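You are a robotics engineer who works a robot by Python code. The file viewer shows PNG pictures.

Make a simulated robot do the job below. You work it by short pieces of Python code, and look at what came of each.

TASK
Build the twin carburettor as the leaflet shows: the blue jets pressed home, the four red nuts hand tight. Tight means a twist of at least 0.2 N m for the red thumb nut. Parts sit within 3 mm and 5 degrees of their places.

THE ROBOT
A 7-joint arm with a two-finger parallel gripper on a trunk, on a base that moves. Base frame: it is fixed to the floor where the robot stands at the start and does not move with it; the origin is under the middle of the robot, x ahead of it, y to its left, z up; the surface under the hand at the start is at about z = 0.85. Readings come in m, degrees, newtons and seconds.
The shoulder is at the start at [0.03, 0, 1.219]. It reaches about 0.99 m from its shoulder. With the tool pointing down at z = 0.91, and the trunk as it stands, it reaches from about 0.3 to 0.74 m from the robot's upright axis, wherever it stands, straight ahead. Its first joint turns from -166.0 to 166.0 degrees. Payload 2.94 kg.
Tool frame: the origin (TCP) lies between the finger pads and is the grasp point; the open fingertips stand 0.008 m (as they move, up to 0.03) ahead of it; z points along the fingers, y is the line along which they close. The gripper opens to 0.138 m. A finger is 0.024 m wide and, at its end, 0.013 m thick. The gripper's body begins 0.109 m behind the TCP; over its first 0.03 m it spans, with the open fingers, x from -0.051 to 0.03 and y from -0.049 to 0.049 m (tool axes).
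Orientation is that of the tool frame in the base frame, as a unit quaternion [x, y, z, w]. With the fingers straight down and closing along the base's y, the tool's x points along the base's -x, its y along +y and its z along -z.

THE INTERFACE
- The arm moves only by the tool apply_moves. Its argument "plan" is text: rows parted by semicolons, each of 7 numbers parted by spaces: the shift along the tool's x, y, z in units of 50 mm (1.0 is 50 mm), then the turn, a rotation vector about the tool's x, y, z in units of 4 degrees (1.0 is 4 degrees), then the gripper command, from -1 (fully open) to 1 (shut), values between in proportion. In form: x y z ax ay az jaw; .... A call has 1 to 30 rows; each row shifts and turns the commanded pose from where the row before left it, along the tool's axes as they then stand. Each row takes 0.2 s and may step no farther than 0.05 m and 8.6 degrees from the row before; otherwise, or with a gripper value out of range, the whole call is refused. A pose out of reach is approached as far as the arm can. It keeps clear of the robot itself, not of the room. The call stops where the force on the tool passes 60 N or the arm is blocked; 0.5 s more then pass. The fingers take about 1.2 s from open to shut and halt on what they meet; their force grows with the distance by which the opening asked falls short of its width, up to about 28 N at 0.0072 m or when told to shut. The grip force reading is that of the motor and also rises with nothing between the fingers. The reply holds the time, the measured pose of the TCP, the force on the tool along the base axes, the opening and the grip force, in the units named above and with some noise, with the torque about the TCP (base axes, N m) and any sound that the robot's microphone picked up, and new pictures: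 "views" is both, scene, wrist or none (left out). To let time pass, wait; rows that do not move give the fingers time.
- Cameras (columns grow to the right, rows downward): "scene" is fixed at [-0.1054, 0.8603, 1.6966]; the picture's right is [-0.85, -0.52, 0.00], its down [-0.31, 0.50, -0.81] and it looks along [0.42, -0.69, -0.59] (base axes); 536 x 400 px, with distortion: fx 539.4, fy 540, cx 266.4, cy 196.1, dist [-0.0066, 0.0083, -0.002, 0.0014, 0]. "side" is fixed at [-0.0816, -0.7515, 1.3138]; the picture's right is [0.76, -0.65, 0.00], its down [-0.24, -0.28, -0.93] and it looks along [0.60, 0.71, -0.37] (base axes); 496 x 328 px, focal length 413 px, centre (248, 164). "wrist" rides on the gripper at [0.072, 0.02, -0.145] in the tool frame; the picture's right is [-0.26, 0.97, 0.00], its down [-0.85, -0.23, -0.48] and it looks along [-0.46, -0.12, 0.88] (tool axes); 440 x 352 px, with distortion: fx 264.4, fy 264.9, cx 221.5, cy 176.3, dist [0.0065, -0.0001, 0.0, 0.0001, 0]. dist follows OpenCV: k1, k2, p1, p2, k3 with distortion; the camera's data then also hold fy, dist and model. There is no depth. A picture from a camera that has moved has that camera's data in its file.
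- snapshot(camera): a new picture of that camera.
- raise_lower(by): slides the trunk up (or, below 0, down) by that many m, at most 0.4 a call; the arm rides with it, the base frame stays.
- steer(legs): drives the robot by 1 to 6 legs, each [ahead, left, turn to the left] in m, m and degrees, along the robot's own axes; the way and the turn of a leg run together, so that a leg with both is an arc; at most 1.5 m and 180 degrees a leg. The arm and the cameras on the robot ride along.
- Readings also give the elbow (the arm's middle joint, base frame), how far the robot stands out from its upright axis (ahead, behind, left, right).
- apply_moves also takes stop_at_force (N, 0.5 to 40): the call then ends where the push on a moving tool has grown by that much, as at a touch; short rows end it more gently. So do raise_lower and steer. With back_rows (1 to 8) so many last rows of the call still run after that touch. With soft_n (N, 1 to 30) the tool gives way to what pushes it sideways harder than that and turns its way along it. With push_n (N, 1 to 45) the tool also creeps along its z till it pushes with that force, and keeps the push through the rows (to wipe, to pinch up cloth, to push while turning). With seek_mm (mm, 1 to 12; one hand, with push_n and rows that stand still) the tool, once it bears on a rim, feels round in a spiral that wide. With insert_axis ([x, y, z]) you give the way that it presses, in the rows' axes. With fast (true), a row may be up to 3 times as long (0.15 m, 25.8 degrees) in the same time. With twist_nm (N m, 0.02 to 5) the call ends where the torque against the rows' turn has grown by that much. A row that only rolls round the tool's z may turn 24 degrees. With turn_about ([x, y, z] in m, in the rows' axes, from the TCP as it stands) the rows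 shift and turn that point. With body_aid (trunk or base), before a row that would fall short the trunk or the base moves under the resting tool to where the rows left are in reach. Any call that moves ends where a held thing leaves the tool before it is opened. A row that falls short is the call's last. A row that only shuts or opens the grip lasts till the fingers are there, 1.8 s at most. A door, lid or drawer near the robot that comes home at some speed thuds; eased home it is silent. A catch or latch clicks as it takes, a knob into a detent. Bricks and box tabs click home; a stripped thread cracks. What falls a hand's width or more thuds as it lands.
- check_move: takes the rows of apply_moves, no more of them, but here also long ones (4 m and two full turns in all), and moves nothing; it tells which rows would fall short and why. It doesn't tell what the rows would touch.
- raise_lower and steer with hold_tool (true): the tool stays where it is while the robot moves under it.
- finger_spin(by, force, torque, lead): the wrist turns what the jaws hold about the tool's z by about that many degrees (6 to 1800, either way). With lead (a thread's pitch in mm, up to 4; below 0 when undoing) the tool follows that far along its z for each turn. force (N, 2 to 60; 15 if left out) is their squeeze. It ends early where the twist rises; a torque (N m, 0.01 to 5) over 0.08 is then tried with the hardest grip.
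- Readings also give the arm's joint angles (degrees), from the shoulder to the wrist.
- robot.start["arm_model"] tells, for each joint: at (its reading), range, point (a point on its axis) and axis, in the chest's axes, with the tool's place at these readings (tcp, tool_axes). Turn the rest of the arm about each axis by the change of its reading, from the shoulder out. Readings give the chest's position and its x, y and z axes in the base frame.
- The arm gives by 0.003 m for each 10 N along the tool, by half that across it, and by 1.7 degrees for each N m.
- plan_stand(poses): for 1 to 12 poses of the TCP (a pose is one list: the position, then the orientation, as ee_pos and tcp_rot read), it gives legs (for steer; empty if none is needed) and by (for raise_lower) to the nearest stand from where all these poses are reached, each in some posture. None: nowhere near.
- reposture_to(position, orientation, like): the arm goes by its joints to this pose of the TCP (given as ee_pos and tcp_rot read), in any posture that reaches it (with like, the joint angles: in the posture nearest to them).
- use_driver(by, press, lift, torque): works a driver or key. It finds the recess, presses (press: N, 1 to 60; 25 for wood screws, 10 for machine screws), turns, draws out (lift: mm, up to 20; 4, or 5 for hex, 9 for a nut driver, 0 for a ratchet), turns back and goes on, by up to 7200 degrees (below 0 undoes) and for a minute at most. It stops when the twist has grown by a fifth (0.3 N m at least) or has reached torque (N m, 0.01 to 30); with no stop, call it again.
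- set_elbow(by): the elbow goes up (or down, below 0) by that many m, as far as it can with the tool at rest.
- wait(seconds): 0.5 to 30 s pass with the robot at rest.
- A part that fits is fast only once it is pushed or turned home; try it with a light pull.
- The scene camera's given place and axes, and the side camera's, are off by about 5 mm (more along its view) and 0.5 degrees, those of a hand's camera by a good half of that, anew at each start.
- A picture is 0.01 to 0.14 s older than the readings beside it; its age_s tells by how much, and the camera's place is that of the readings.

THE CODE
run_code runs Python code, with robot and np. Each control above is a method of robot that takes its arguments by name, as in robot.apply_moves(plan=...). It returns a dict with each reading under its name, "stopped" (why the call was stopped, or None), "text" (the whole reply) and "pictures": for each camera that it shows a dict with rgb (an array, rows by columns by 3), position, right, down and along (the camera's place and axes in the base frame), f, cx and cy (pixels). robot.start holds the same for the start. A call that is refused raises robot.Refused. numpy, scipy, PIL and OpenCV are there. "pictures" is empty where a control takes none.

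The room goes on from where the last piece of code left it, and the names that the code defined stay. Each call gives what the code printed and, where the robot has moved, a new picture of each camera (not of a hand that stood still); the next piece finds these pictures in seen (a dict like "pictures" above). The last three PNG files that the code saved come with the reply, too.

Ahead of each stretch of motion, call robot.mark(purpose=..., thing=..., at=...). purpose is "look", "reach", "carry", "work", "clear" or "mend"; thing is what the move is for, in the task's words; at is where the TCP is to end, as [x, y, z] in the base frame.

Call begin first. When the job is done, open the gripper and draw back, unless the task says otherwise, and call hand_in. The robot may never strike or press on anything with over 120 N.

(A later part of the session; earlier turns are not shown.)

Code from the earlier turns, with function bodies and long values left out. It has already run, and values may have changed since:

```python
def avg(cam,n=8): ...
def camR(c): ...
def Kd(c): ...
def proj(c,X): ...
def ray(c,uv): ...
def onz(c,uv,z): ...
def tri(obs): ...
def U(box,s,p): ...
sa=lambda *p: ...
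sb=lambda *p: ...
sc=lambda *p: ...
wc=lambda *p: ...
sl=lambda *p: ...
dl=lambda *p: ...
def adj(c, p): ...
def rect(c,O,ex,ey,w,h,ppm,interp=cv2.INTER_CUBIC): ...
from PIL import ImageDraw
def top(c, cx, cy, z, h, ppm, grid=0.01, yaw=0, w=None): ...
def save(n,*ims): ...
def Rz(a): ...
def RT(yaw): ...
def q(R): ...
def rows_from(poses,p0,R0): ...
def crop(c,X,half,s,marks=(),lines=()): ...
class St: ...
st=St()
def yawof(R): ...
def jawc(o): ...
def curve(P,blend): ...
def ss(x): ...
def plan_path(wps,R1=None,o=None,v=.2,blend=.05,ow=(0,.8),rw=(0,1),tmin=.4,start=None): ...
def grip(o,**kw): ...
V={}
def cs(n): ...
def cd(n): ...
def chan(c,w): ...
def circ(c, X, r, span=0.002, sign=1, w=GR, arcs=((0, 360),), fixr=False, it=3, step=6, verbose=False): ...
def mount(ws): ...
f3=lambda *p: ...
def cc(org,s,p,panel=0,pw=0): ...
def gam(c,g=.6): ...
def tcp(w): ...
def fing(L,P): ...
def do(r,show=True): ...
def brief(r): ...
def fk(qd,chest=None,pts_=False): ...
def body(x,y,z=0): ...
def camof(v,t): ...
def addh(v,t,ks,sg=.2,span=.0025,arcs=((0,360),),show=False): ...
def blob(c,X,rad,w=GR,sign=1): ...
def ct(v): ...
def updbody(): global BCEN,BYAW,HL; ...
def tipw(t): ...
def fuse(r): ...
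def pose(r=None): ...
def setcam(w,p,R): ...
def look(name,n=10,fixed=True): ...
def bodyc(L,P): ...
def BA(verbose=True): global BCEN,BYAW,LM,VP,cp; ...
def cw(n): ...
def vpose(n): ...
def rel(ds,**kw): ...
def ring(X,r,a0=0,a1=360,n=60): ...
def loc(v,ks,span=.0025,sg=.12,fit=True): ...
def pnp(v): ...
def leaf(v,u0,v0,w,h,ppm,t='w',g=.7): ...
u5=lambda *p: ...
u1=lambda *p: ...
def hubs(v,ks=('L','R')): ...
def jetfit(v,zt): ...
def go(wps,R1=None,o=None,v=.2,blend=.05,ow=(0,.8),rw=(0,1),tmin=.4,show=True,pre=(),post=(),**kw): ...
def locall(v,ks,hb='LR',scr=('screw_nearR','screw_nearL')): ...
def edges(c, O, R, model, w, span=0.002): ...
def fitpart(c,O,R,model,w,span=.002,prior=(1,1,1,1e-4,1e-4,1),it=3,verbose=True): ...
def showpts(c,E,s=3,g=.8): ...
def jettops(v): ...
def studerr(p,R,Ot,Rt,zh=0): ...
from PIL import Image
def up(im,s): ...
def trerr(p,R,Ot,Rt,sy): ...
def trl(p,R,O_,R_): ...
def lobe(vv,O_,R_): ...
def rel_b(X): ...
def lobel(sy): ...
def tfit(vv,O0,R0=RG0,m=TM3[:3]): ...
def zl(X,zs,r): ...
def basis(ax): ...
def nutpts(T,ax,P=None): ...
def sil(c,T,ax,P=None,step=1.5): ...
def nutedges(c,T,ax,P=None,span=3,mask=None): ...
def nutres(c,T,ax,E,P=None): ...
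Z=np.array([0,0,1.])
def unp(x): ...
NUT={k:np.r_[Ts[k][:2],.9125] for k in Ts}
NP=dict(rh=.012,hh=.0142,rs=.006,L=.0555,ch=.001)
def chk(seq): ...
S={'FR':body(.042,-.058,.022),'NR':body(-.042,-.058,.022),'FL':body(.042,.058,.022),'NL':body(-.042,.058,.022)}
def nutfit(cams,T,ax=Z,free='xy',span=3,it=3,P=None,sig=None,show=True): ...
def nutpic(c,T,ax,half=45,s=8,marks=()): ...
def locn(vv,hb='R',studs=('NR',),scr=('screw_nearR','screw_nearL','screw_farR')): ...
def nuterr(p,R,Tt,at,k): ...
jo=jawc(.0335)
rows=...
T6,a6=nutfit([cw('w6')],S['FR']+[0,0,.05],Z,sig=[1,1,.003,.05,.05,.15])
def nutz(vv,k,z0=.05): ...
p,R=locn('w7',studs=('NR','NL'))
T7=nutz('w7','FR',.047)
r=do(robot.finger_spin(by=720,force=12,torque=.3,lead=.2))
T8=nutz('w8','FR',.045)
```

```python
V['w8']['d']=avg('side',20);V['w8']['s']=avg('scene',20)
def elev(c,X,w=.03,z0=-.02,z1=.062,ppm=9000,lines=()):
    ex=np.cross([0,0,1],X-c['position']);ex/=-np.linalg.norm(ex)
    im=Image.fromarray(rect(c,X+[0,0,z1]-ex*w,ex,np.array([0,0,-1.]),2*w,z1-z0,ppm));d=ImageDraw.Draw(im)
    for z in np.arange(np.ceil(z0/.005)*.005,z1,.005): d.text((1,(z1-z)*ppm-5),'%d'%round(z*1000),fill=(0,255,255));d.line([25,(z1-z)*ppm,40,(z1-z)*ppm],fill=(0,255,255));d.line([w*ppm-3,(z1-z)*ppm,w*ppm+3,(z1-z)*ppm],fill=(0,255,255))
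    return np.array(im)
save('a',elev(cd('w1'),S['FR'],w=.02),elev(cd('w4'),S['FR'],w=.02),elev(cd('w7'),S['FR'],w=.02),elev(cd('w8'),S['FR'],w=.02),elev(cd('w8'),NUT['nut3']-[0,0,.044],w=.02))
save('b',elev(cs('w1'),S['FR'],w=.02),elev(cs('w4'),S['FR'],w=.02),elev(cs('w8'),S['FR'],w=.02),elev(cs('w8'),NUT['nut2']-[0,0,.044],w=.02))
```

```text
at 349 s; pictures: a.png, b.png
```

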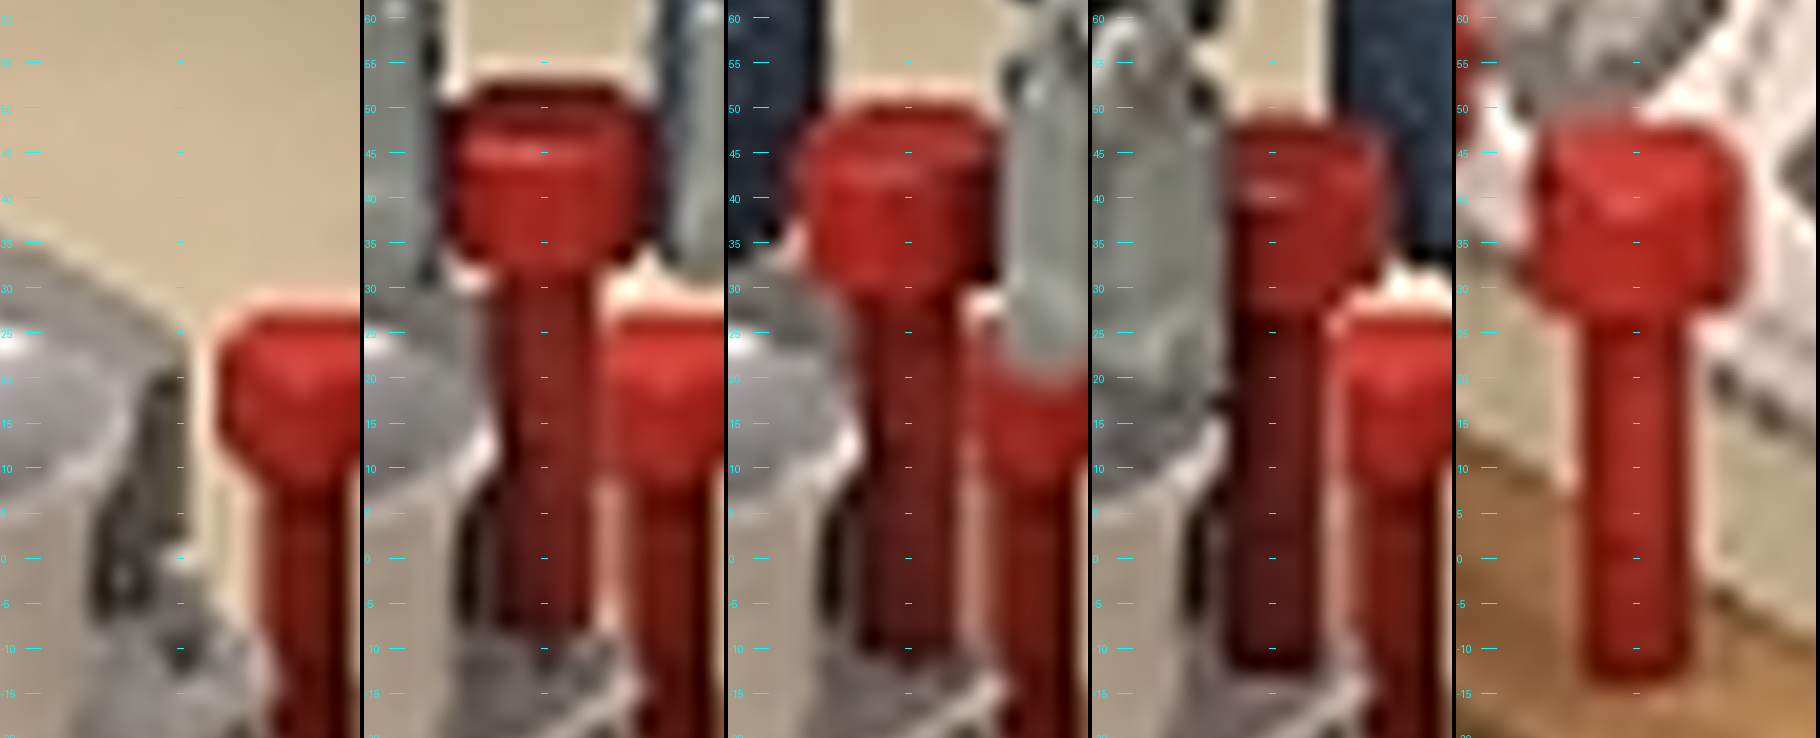

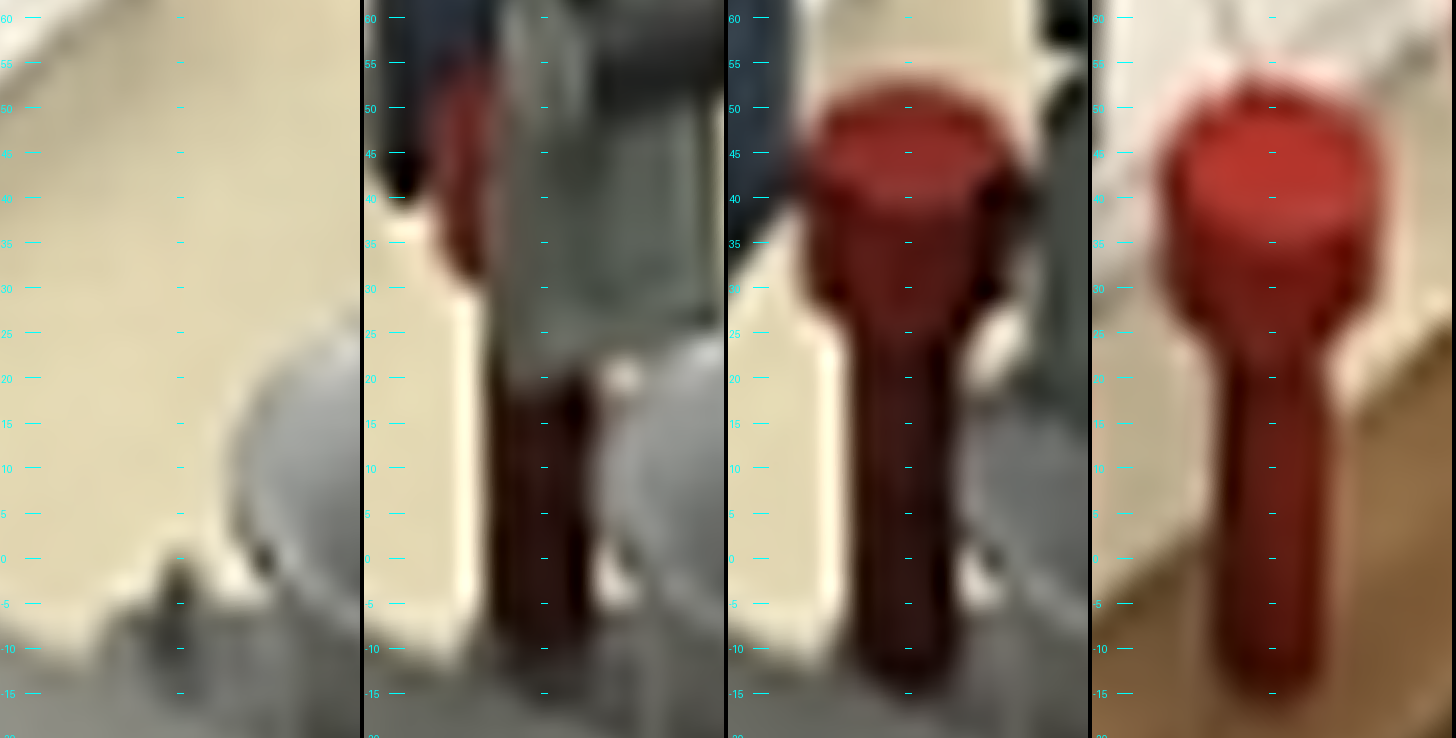

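```python
n=NUT['nut3']
robot.mark(purpose='reach',thing='red thumb nut',at=[float(n[0]),float(n[1]),.928])
r=go([[st.cP[0],st.cP[1],1.048],[.52,-.076,1.04],[n[0]-.004,n[1],.985],[n[0],n[1],.948]],R1=-30,o=.0375,v=.2,rw=(.15,.9),blend=.025)
v=look('x1')
T,ax=nutfit([cw('x1')],n,free='xy')
p,R=pose();print('in tool',np.round(R.T@(T-p)*1000,1))
save('a',nutpic(cw('x1'),T,ax),up(v['w']['rgb'],2))
save('b',elev(cd('x1'),S['FR'],w=.03),elev(cs('x1'),S['FR'],w=.03),crop(cw('x1'),S['FR'],45,8))
```

```text
t352.7 p [ 0.5617 -0.0666  0.9488] (ee[-0.2 -0.2  0. ]) yaw -29.85 lean [0.04 0.14] F [0.2, 0.9, 0.6] T [-0.01, -0.02, 0.01] open 0.0375 ff 0.1 | stopped: None
   meas-cmd [ 0.2 -0.8  0.8] [ 0.14 -0.04  0.15]
nut top [561.6 -66.5 912.5] axis [0. 0.] dil 0.18 rms 0.41 [[49, 6]]
in tool [ 0.1 -0.  36.3]
at 353 s; pictures: scene, wrist, side, a.png, b.png
```

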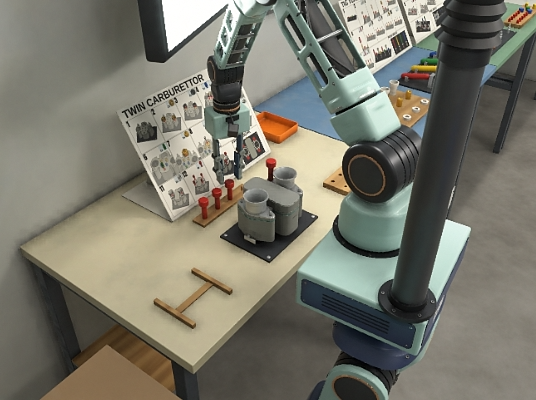

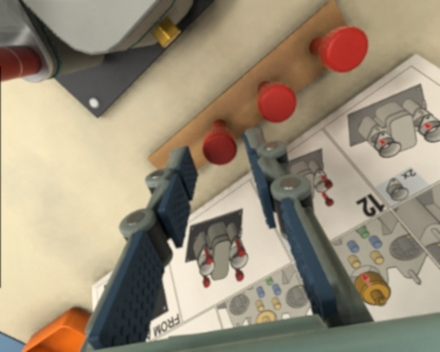

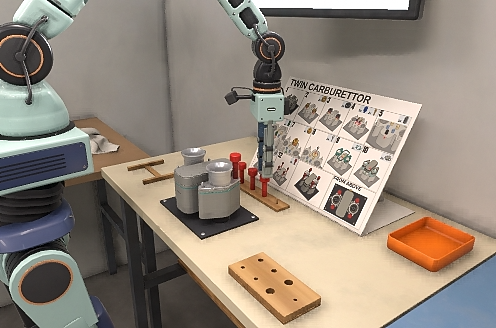

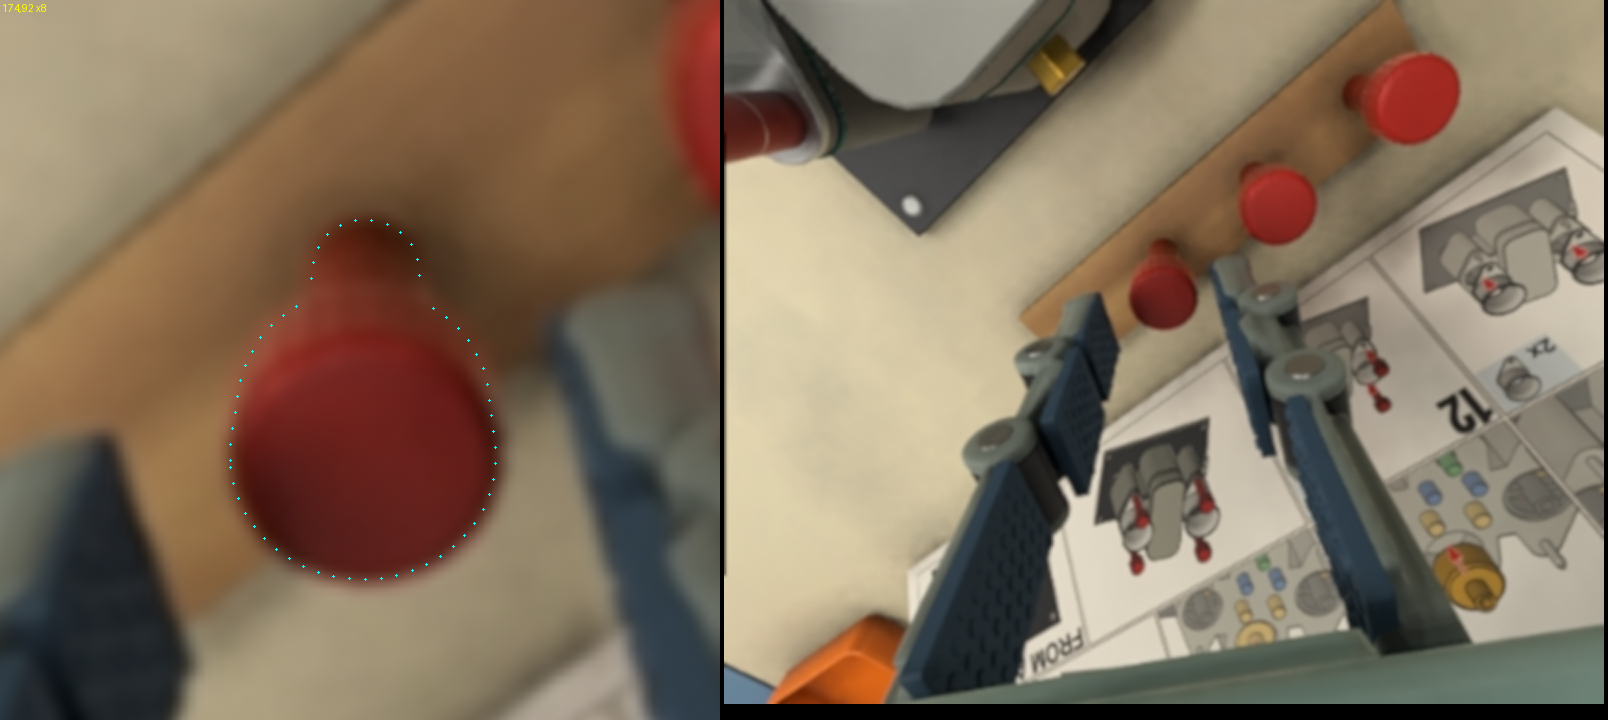

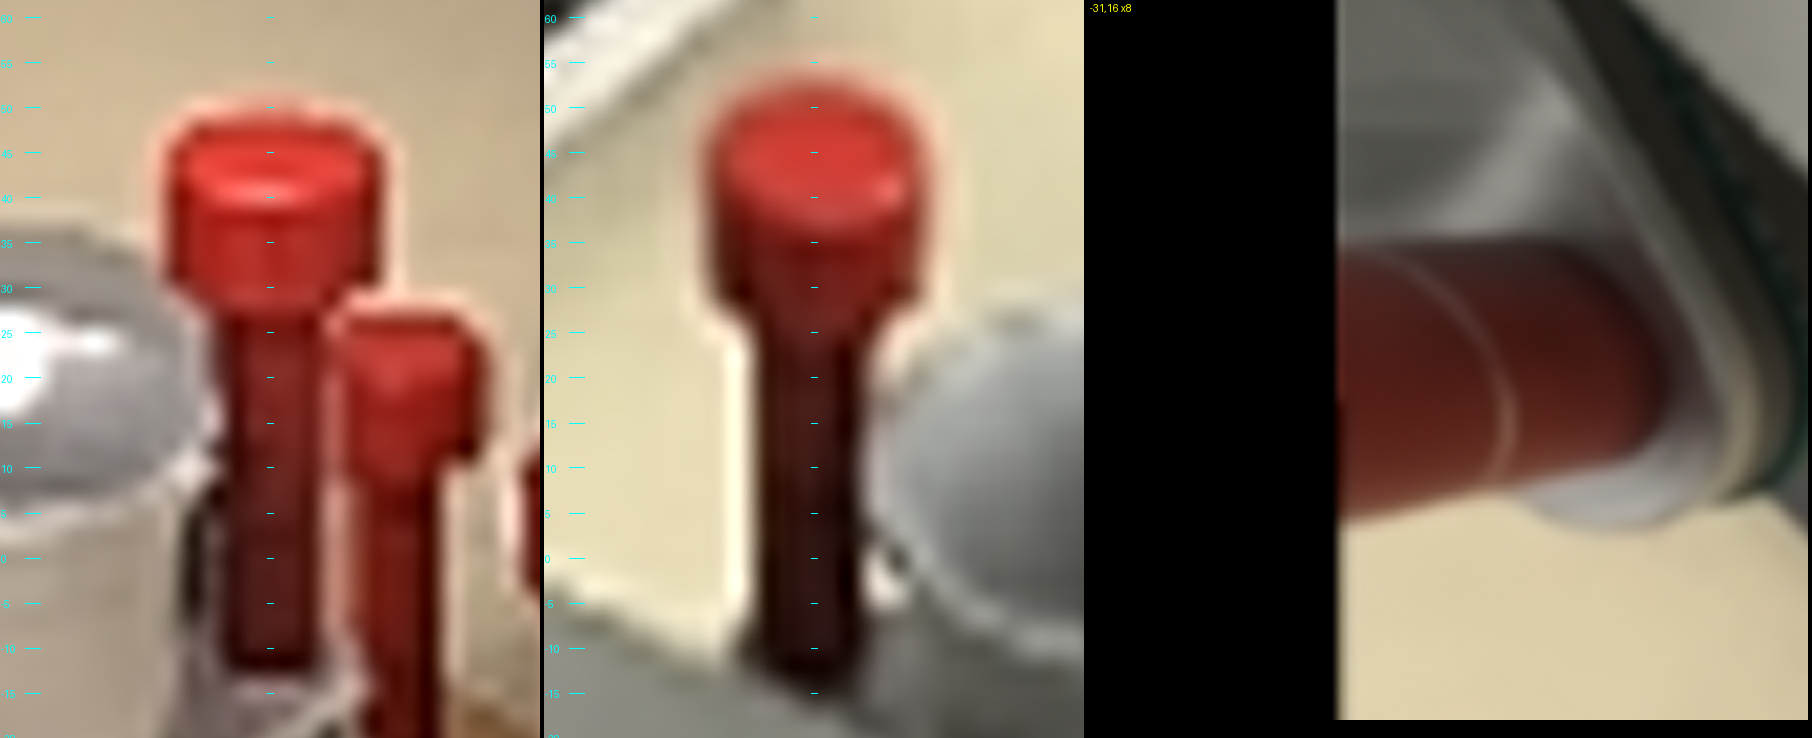

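```python
def picknut(T,p,name):
    d=T-p;d[:2]*=(np.abs(d[:2])>.0004)*.6
    r=rel([[d[0],d[1],d[2]+.0155]],v=.05,tmin=.8,stop_at_force=8)
    grip(.016)
    look(name)
    Tt,at=nutfit([ct(name)],[0,0,.015],-Z,sig=[1,1,.002,.02,.02,.15]);return Tt,at
Tt,at=picknut(T,p,'x2')
assert abs(st.r['opening']-.0245)<.002 and abs(Tt[0])<.003
yw=15
tgt=S['NR']-RT(yw)@np.array([Tt[0],0,0]);tgt[2]=1.032
robot.mark(purpose='carry',thing='red thumb nut',at=[float(tgt[0]),float(tgt[1]),1.02])
r=go([[st.cP[0],st.cP[1],.972],[.515,-.047,1.062],[.42,-.045,1.064],[tgt[0],tgt[1],1.06],tgt],R1=yw,rw=(.12,.85),v=.15,blend=.02)
v=look('x3')
p,R=locn('x3',studs=('NL',))
Tt3,at3=nutfit([ct('x3')],Tt,at,sig=[1,1,.001,.05,.05,.15]);nuterr(p,R,Tt3,at3,'NR');nuterr(p,R,Tt,at,'NR')
save('a',nutpic(ct('x2'),Tt,at),nutpic(cw('x3'),p+R@Tt3,R@at3,marks=[S['NR'],S['NR']-[0,0,.011]]))
save('b',nutpic(cd('x3'),p+R@Tt3,R@at3,30,12,marks=list(S.values())),nutpic(cs('x3'),p+R@Tt3,R@at3,30,12,marks=list(S.values())))
```

```text
t354.0 p [ 0.5615 -0.0667  0.9275] (ee[-0.2  1.   0.5]) yaw -29.80 lean [0.04 0.15] F [-0.2, -0.1, 0.7] T [-0.01, 0.03, 0.01] open 0.0375 ff 0.1 | stopped: None
   meas-cmd [-0.1 -0.9  0.3] [ 0.15 -0.04  0.2 ]
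t355.2 p [ 0.5615 -0.0667  0.9275] (ee[-0.2  1.   0.5]) yaw -29.80 lean [0.04 0.15] F [0.9, -0.5, -1.0] T [0.0, 0.0, -0.02] open 0.0249 ff 27.4 | stopped: None
   > mean force: [0.29, -0.07, 0.18]
nut top [ 0.4 -0.1 15.4] axis [0.3 0.2] dil 0.00 rms 0.43 [[14, 10]]
t358.8 p [ 0.3669 -0.0819  1.0326] (ee[ 0.3  0.7 -0.1]) yaw 15.20 lean [-0.09  0.38] F [-0.1, -0.8, -0.7] T [0.02, 0.0, -0.04] open 0.0249 ff 27.4 | stopped: None
   meas-cmd [-1.2 -1.2  0.6] [0.38 0.09 0.2 ]
stud NL [-1.3 -2. ] | screw_nearR [-0.7 -0.5] | screw_nearL [-0.9 -1.4] | screw_farR [-12.9   0.3] | hubR d 9.51 [-1.3 -2.9] 40 BAD | 

pnp cost 3.7 tcp [ 0.3676 -0.0814  1.0333] vis-read [0.65 0.53 0.72] vis-cmd [-0.59 -0.68  1.32] lean [-0.02  0.48]
nut top [ 0.8  0.2 12.3] axis [-0.6 -0.3] dil 0.30 rms 0.34 [[37, 22]]
bottom-stud [-1.7  0.1 10.1] top [-1.  -0.5 65.6] tcp [-0.2 -0.6 77.9]
bottom-stud [-0.3 -0.3  7. ] top [-0.6 -0.7 62.5] tcp [-0.2 -0.6 77.9]
at 359 s; pictures: scene, wrist, side, a.png, b.png
```

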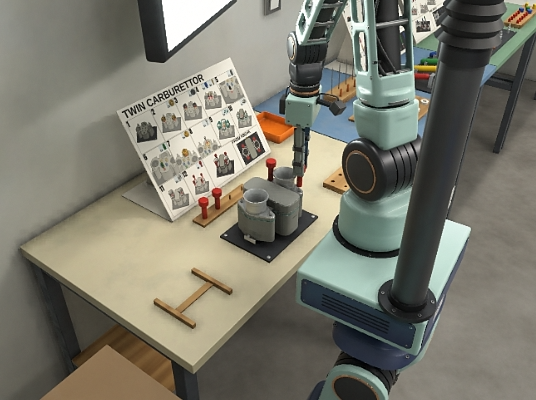

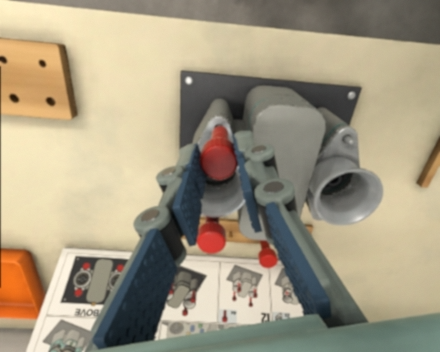

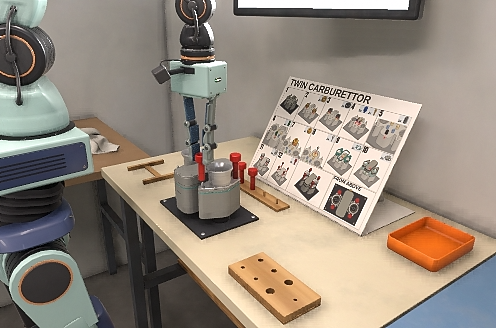

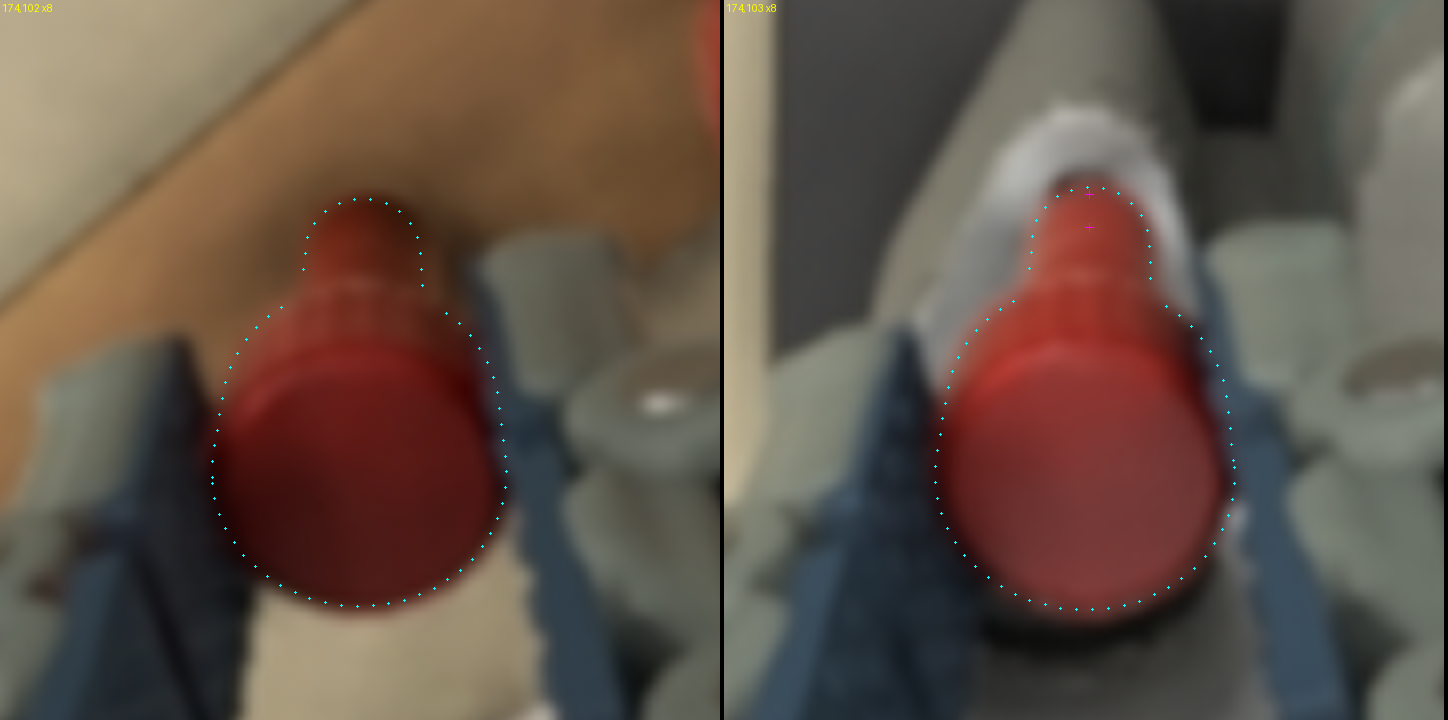

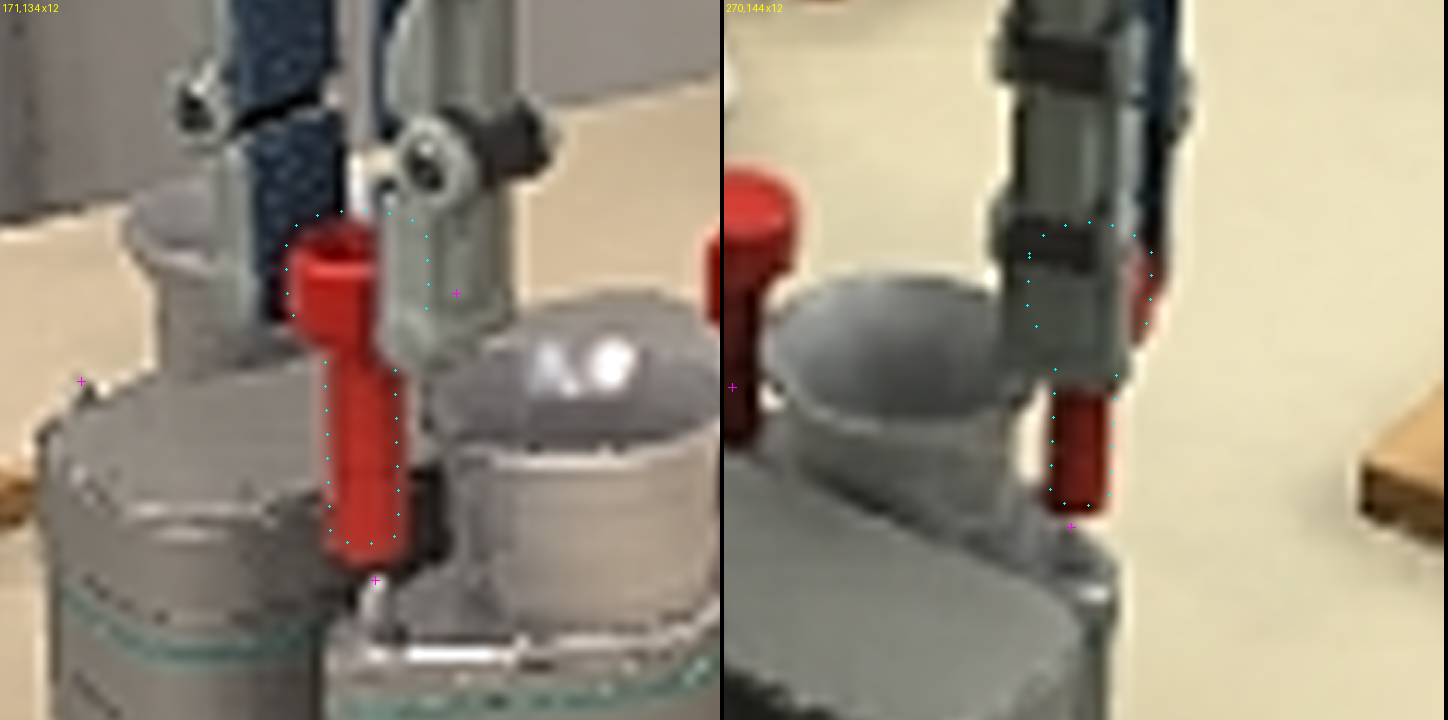

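```python
r=rel([[.0013,0,-.002],[.0013,0,-.019]],v=.015,tmin=1.4,blend=.002,stop_at_force=4)
v=look('x4')
p,R=locn('x4',studs=('NL',),scr=('screw_nearR','screw_nearL'),hb='')
Tt4,at4=nutfit([ct('x4')],Tt,at,sig=[1,1,.0005,.05,.05,.15]);nuterr(p,R,Tt4,at4,'NR')
save('b',elev(cd('x4'),S['NR'],w=.03),elev(cs('x4'),S['NR'],w=.03),nutpic(ct('x4'),Tt4,at4))
```

```text
t361.0 p [ 0.3692 -0.0815  1.0196] (ee[0.3 0.3 0.6]) yaw 15.09 lean [-0.18  0.23] F [-1.7, -1.5, 0.2] T [-0.06, 0.05, -0.02] open 0.0249 ff 27.8 | stopped: stopped in row 9: the force on the tool changed by as much as was asked; the commanded pose now lies on the row's line, as far along as the tool got
   > stopped in row 9: the force on the tool changed by as much as was asked; the commanded pose now lies on the row's line, as far along as the tool got
   meas-cmd [-0.2 -0.8  0. ] [0.23 0.18 0.09]
stud NL [-1.9 -0.1] | screw_nearR [-0.7  1.2] | screw_nearL [-1.5  0.7] | 

pnp cost 3.5 tcp [ 0.3685 -0.0808  1.0201] vis-read [-0.74  0.7   0.56] vis-cmd [-0.94 -0.13  0.56] lean [-0.27  0.33]
nut top [-0.1 -0.1 14.4] axis [-0.7  0.3] dil 0.49 rms 0.38 [[33, 22]]
bottom-stud [-0.1 -0.2 -5.2] top [ 0.8 -0.  50.3] tcp [ 0.8 -0.  64.7]
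at 361 s; pictures: scene, wrist, side, b.png
```

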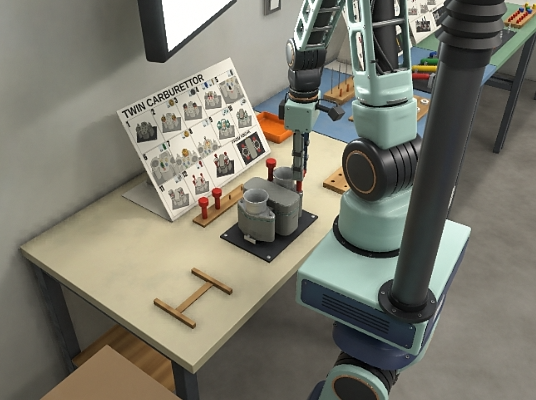

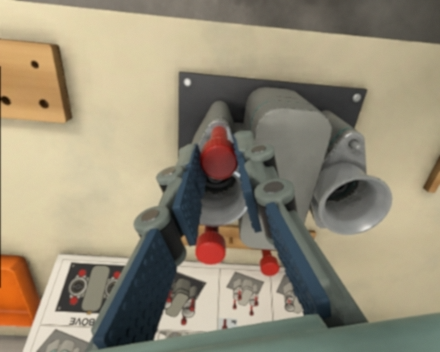

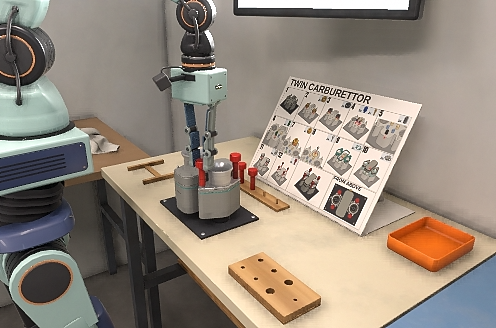

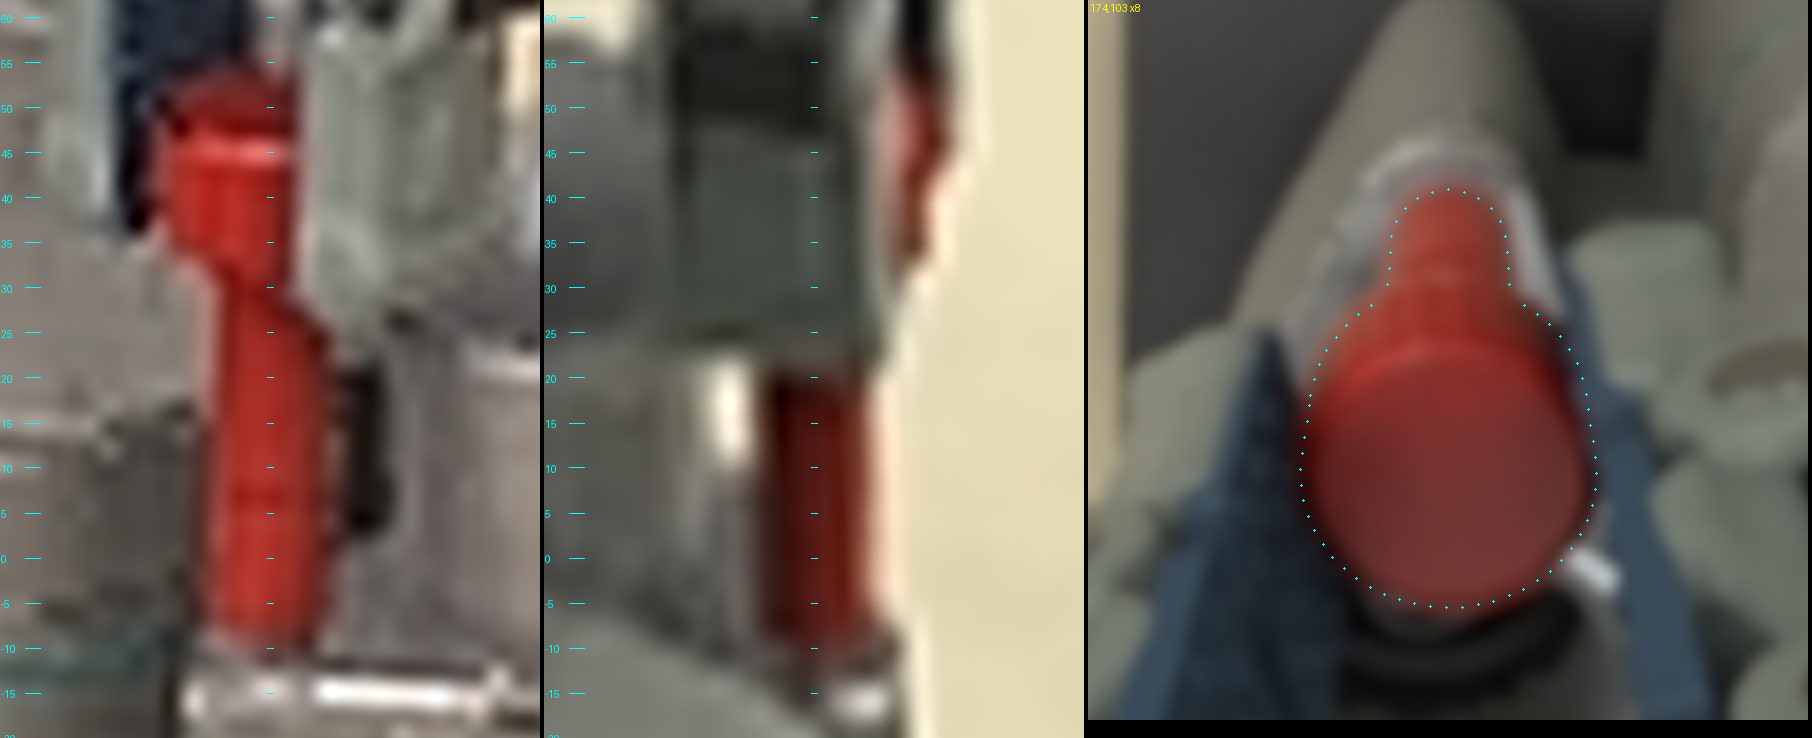

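```python
robot.mark(purpose='work',thing='red thumb nut',at=[float(S['NR'][0]),float(S['NR'][1]),1.014])
r=do(robot.finger_spin(by=720,force=12,torque=.3,lead=.8));print(r['text'])
st.cP,st.cR=pose();st.jaw=r['opening']
v=look('x5')
save('b',elev(cd('x4'),S['NR'],w=.025),elev(cd('x5'),S['NR'],w=.025),elev(cs('x5'),S['NR'],w=.025))
```

```text
t397.1 p [ 0.3675 -0.0809  1.0175] (ee[ 0.3 -1.  -0.1]) yaw -165.23 lean [-0.56  0.35] F [-1.1, -0.1, -0.9] T [0.01, -0.01, 0.0] open 0.0377 ff 0.0 | stopped: None
   > mean force: [-0.1, -0.07, -0.19]
   > fingers rolled: 720.0
   > strokes: 5
time_s: 397.1
ee_pos: [0.3678, -0.0819, 1.0174]
tcp_rot: [0.992, 0.128, -0.004, -0.003]
force: [-1.1, -0.1, -0.9]
mean force: [-0.1, -0.07, -0.19]
torque: [0.01, -0.01, 0.0]
opening: 0.0377
finger_force: 0.0
joint angles: [-9.1, 19.1, -51.5, 134.9, 25.6, 36.4, 103.1]
elbow: [0.2492, 0.1181, 1.5557]
trunk travel left (down, up): [-0.442, 0.011]
robot x, y, heading: [0.0836, 0.1182, 0.1]
stands out: [0.388, 0.283, 0.283, 0.283]
chest position: [0.0805, 0.1189, 1.2221]
chest axes: [[1.0, -0.0017, 0.0], [0.0017, 1.0, 0.0], [0.0, 0.0, 1.0]]
fingers rolled: 720.0
strokes: 5
at 397 s; pictures: scene, wrist, side, b.png
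```

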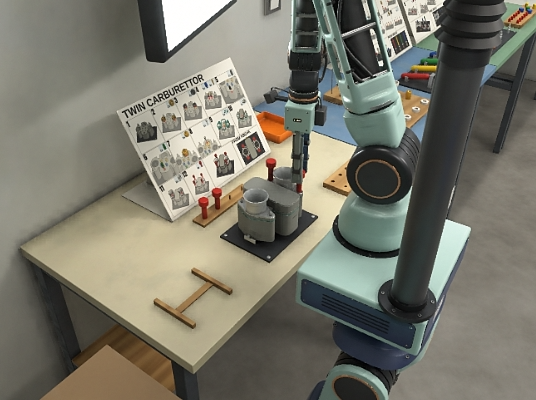

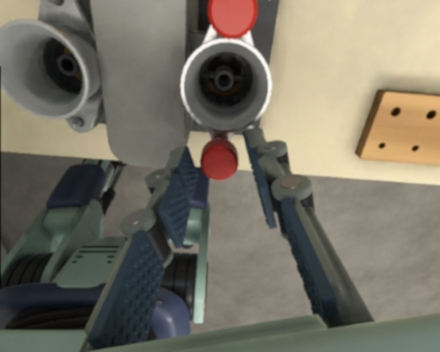

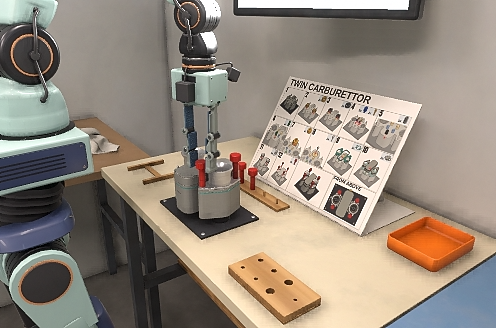

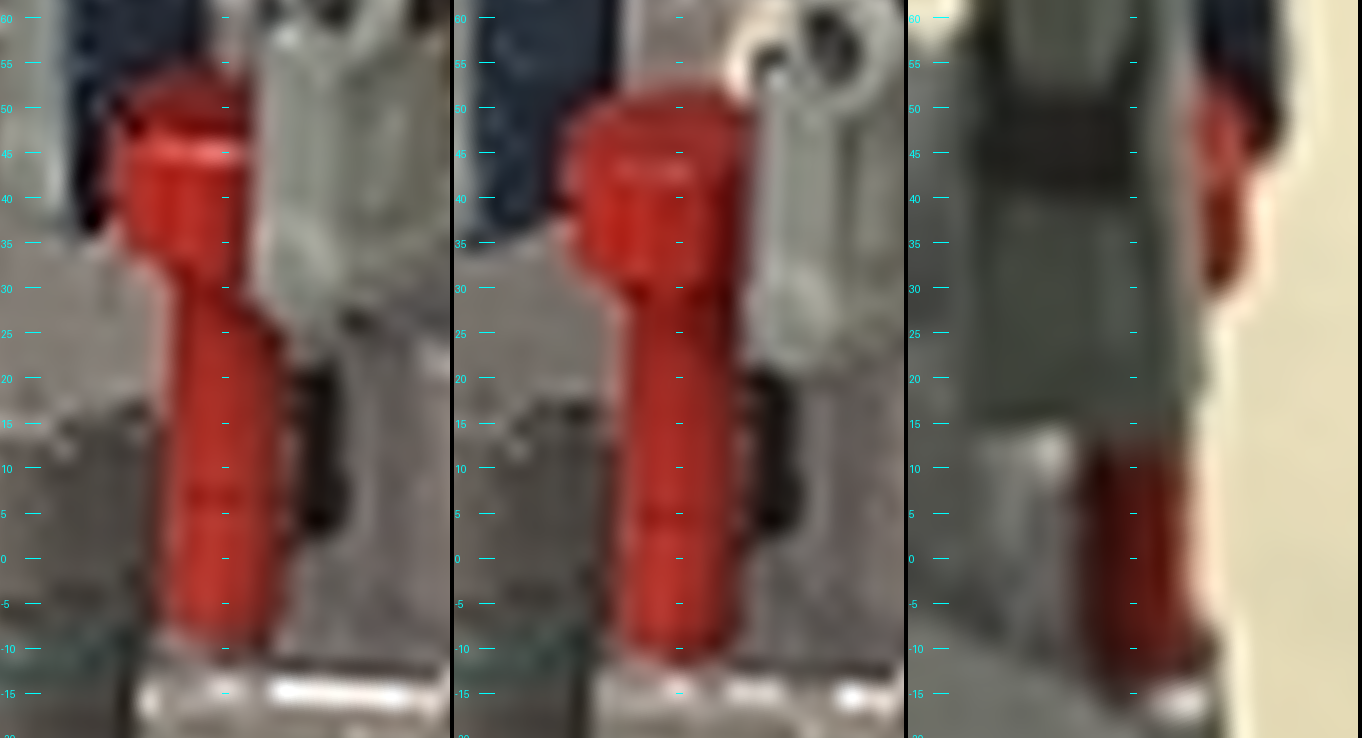

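```python
r=do(robot.finger_spin(by=1000,force=12,torque=.3,lead=.6));print(r['text'])
st.cP,st.cR=pose();st.jaw=r['opening']
v=look('x6')
save('b',elev(cd('x5'),S['NR'],w=.025),elev(cd('x6'),S['NR'],w=.025),elev(cd('x6'),S['FR'],w=.025),elev(cs('x6'),S['NR'],w=.025))
```

```text
t456.5 p [ 0.3688 -0.0806  1.0128] (ee[0.2 0.4 0.2]) yaw -142.70 lean [-0.71  0.05] F [-0.6, -0.4, 0.1] T [0.02, 0.05, 0.02] open 0.0372 ff 0.1 | stopped: the twist at the wrist rose to the torque asked for
   > mean force: [-0.02, -0.22, -0.33]
   > fingers rolled: 735.0
   > strokes: 8
   > stopped: the twist at the wrist rose to the torque asked for
time_s: 456.5
ee_pos: [0.369, -0.0802, 1.013]
tcp_rot: [0.948, 0.319, -0.006, -0.002]
force: [-0.6, -0.4, 0.1]
mean force: [-0.02, -0.22, -0.33]
torque: [0.02, 0.05, 0.02]
opening: 0.0372
finger_force: 0.1
joint angles: [-4.8, 18.4, -46.2, 135.1, 22.9, 34.6, 83.5]
elbow: [0.2482, 0.1079, 1.5565]
trunk travel left (down, up): [-0.443, 0.011]
robot x, y, heading: [0.0836, 0.1182, 0.1]
stands out: [0.381, 0.283, 0.283, 0.283]
chest position: [0.0802, 0.119, 1.2225]
chest axes: [[1.0, -0.0017, 0.0], [0.0017, 1.0, 0.0], [0.0, 0.0, 1.0]]
fingers rolled: 735.0
strokes: 8
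stopped: the twist at the wrist rose to the torque asked for
at 457 s; pictures: scene, wrist, side, b.png
```

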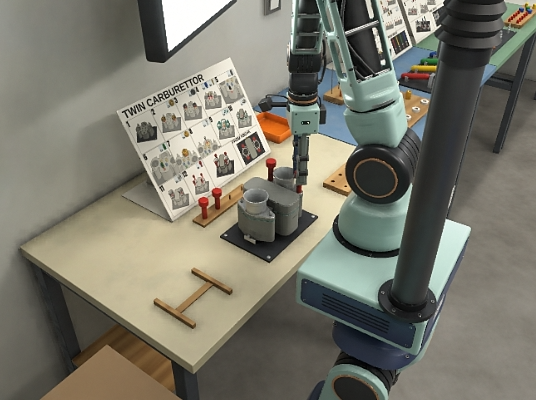

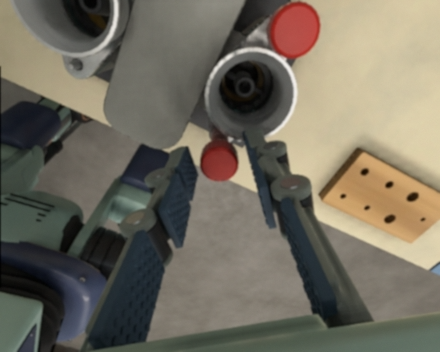

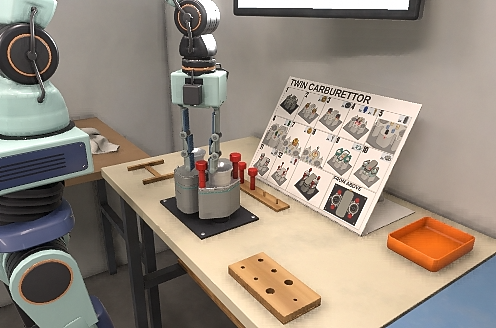

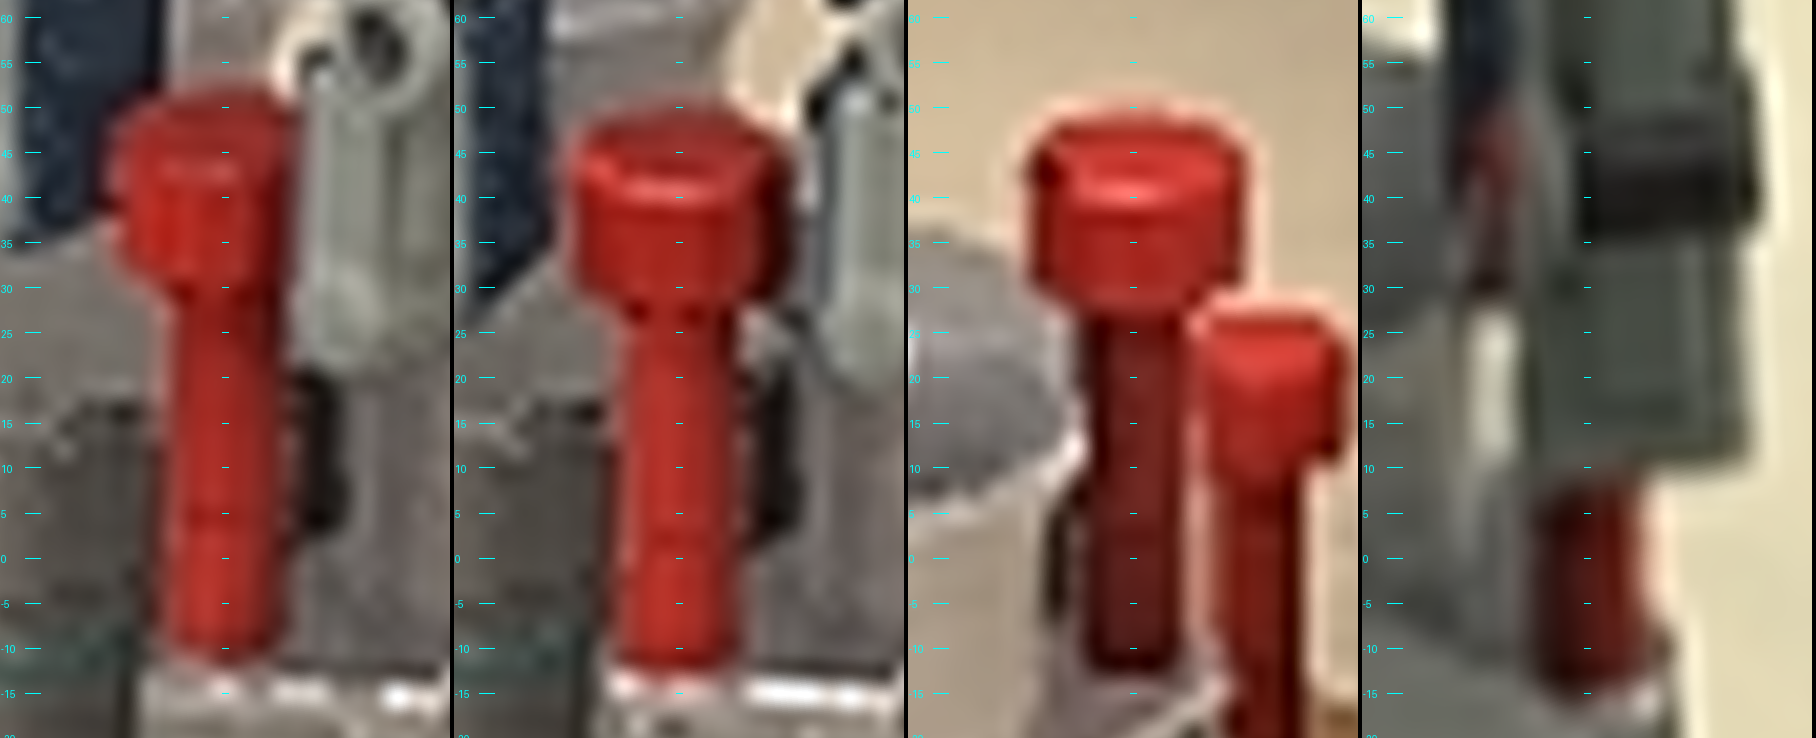

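```python
cD,cS=cd('x6'),cs('x6')
save('a',crop(cD,[240,15],16,20),crop(cS,[160,52],16,20))
save('b',elev(cD,NUT['nut4']-[0,0,.0555],w=.02,z0=-.01,z1=.03,ppm=14000),elev(cw('x3'),NUT['nut4']-[0,0,.0555],w=.02,z0=-.01,z1=.03,ppm=14000),elev(cw('w8'),NUT['nut4']-[0,0,.0555],w=.02,z0=-.01,z1=.03,ppm=14000),elev(cs('x6'),NUT['nut3']-[0,0,.0555],w=.02,z0=-.01,z1=.03,ppm=14000))
p,R=vpose('x1');cD1=cd('x1')
save('c',crop(cD1,p+[0,0,.272],45,8,lines=[[p+[0,0,z] for z in np.arange(.2,.36,.01)]]),crop(cs('x1'),p+[0,0,.272],45,8,lines=[[p+[0,0,z] for z in np.arange(.2,.36,.01)]]))
```

```text
at 457 s; pictures: a.png, c.png
```

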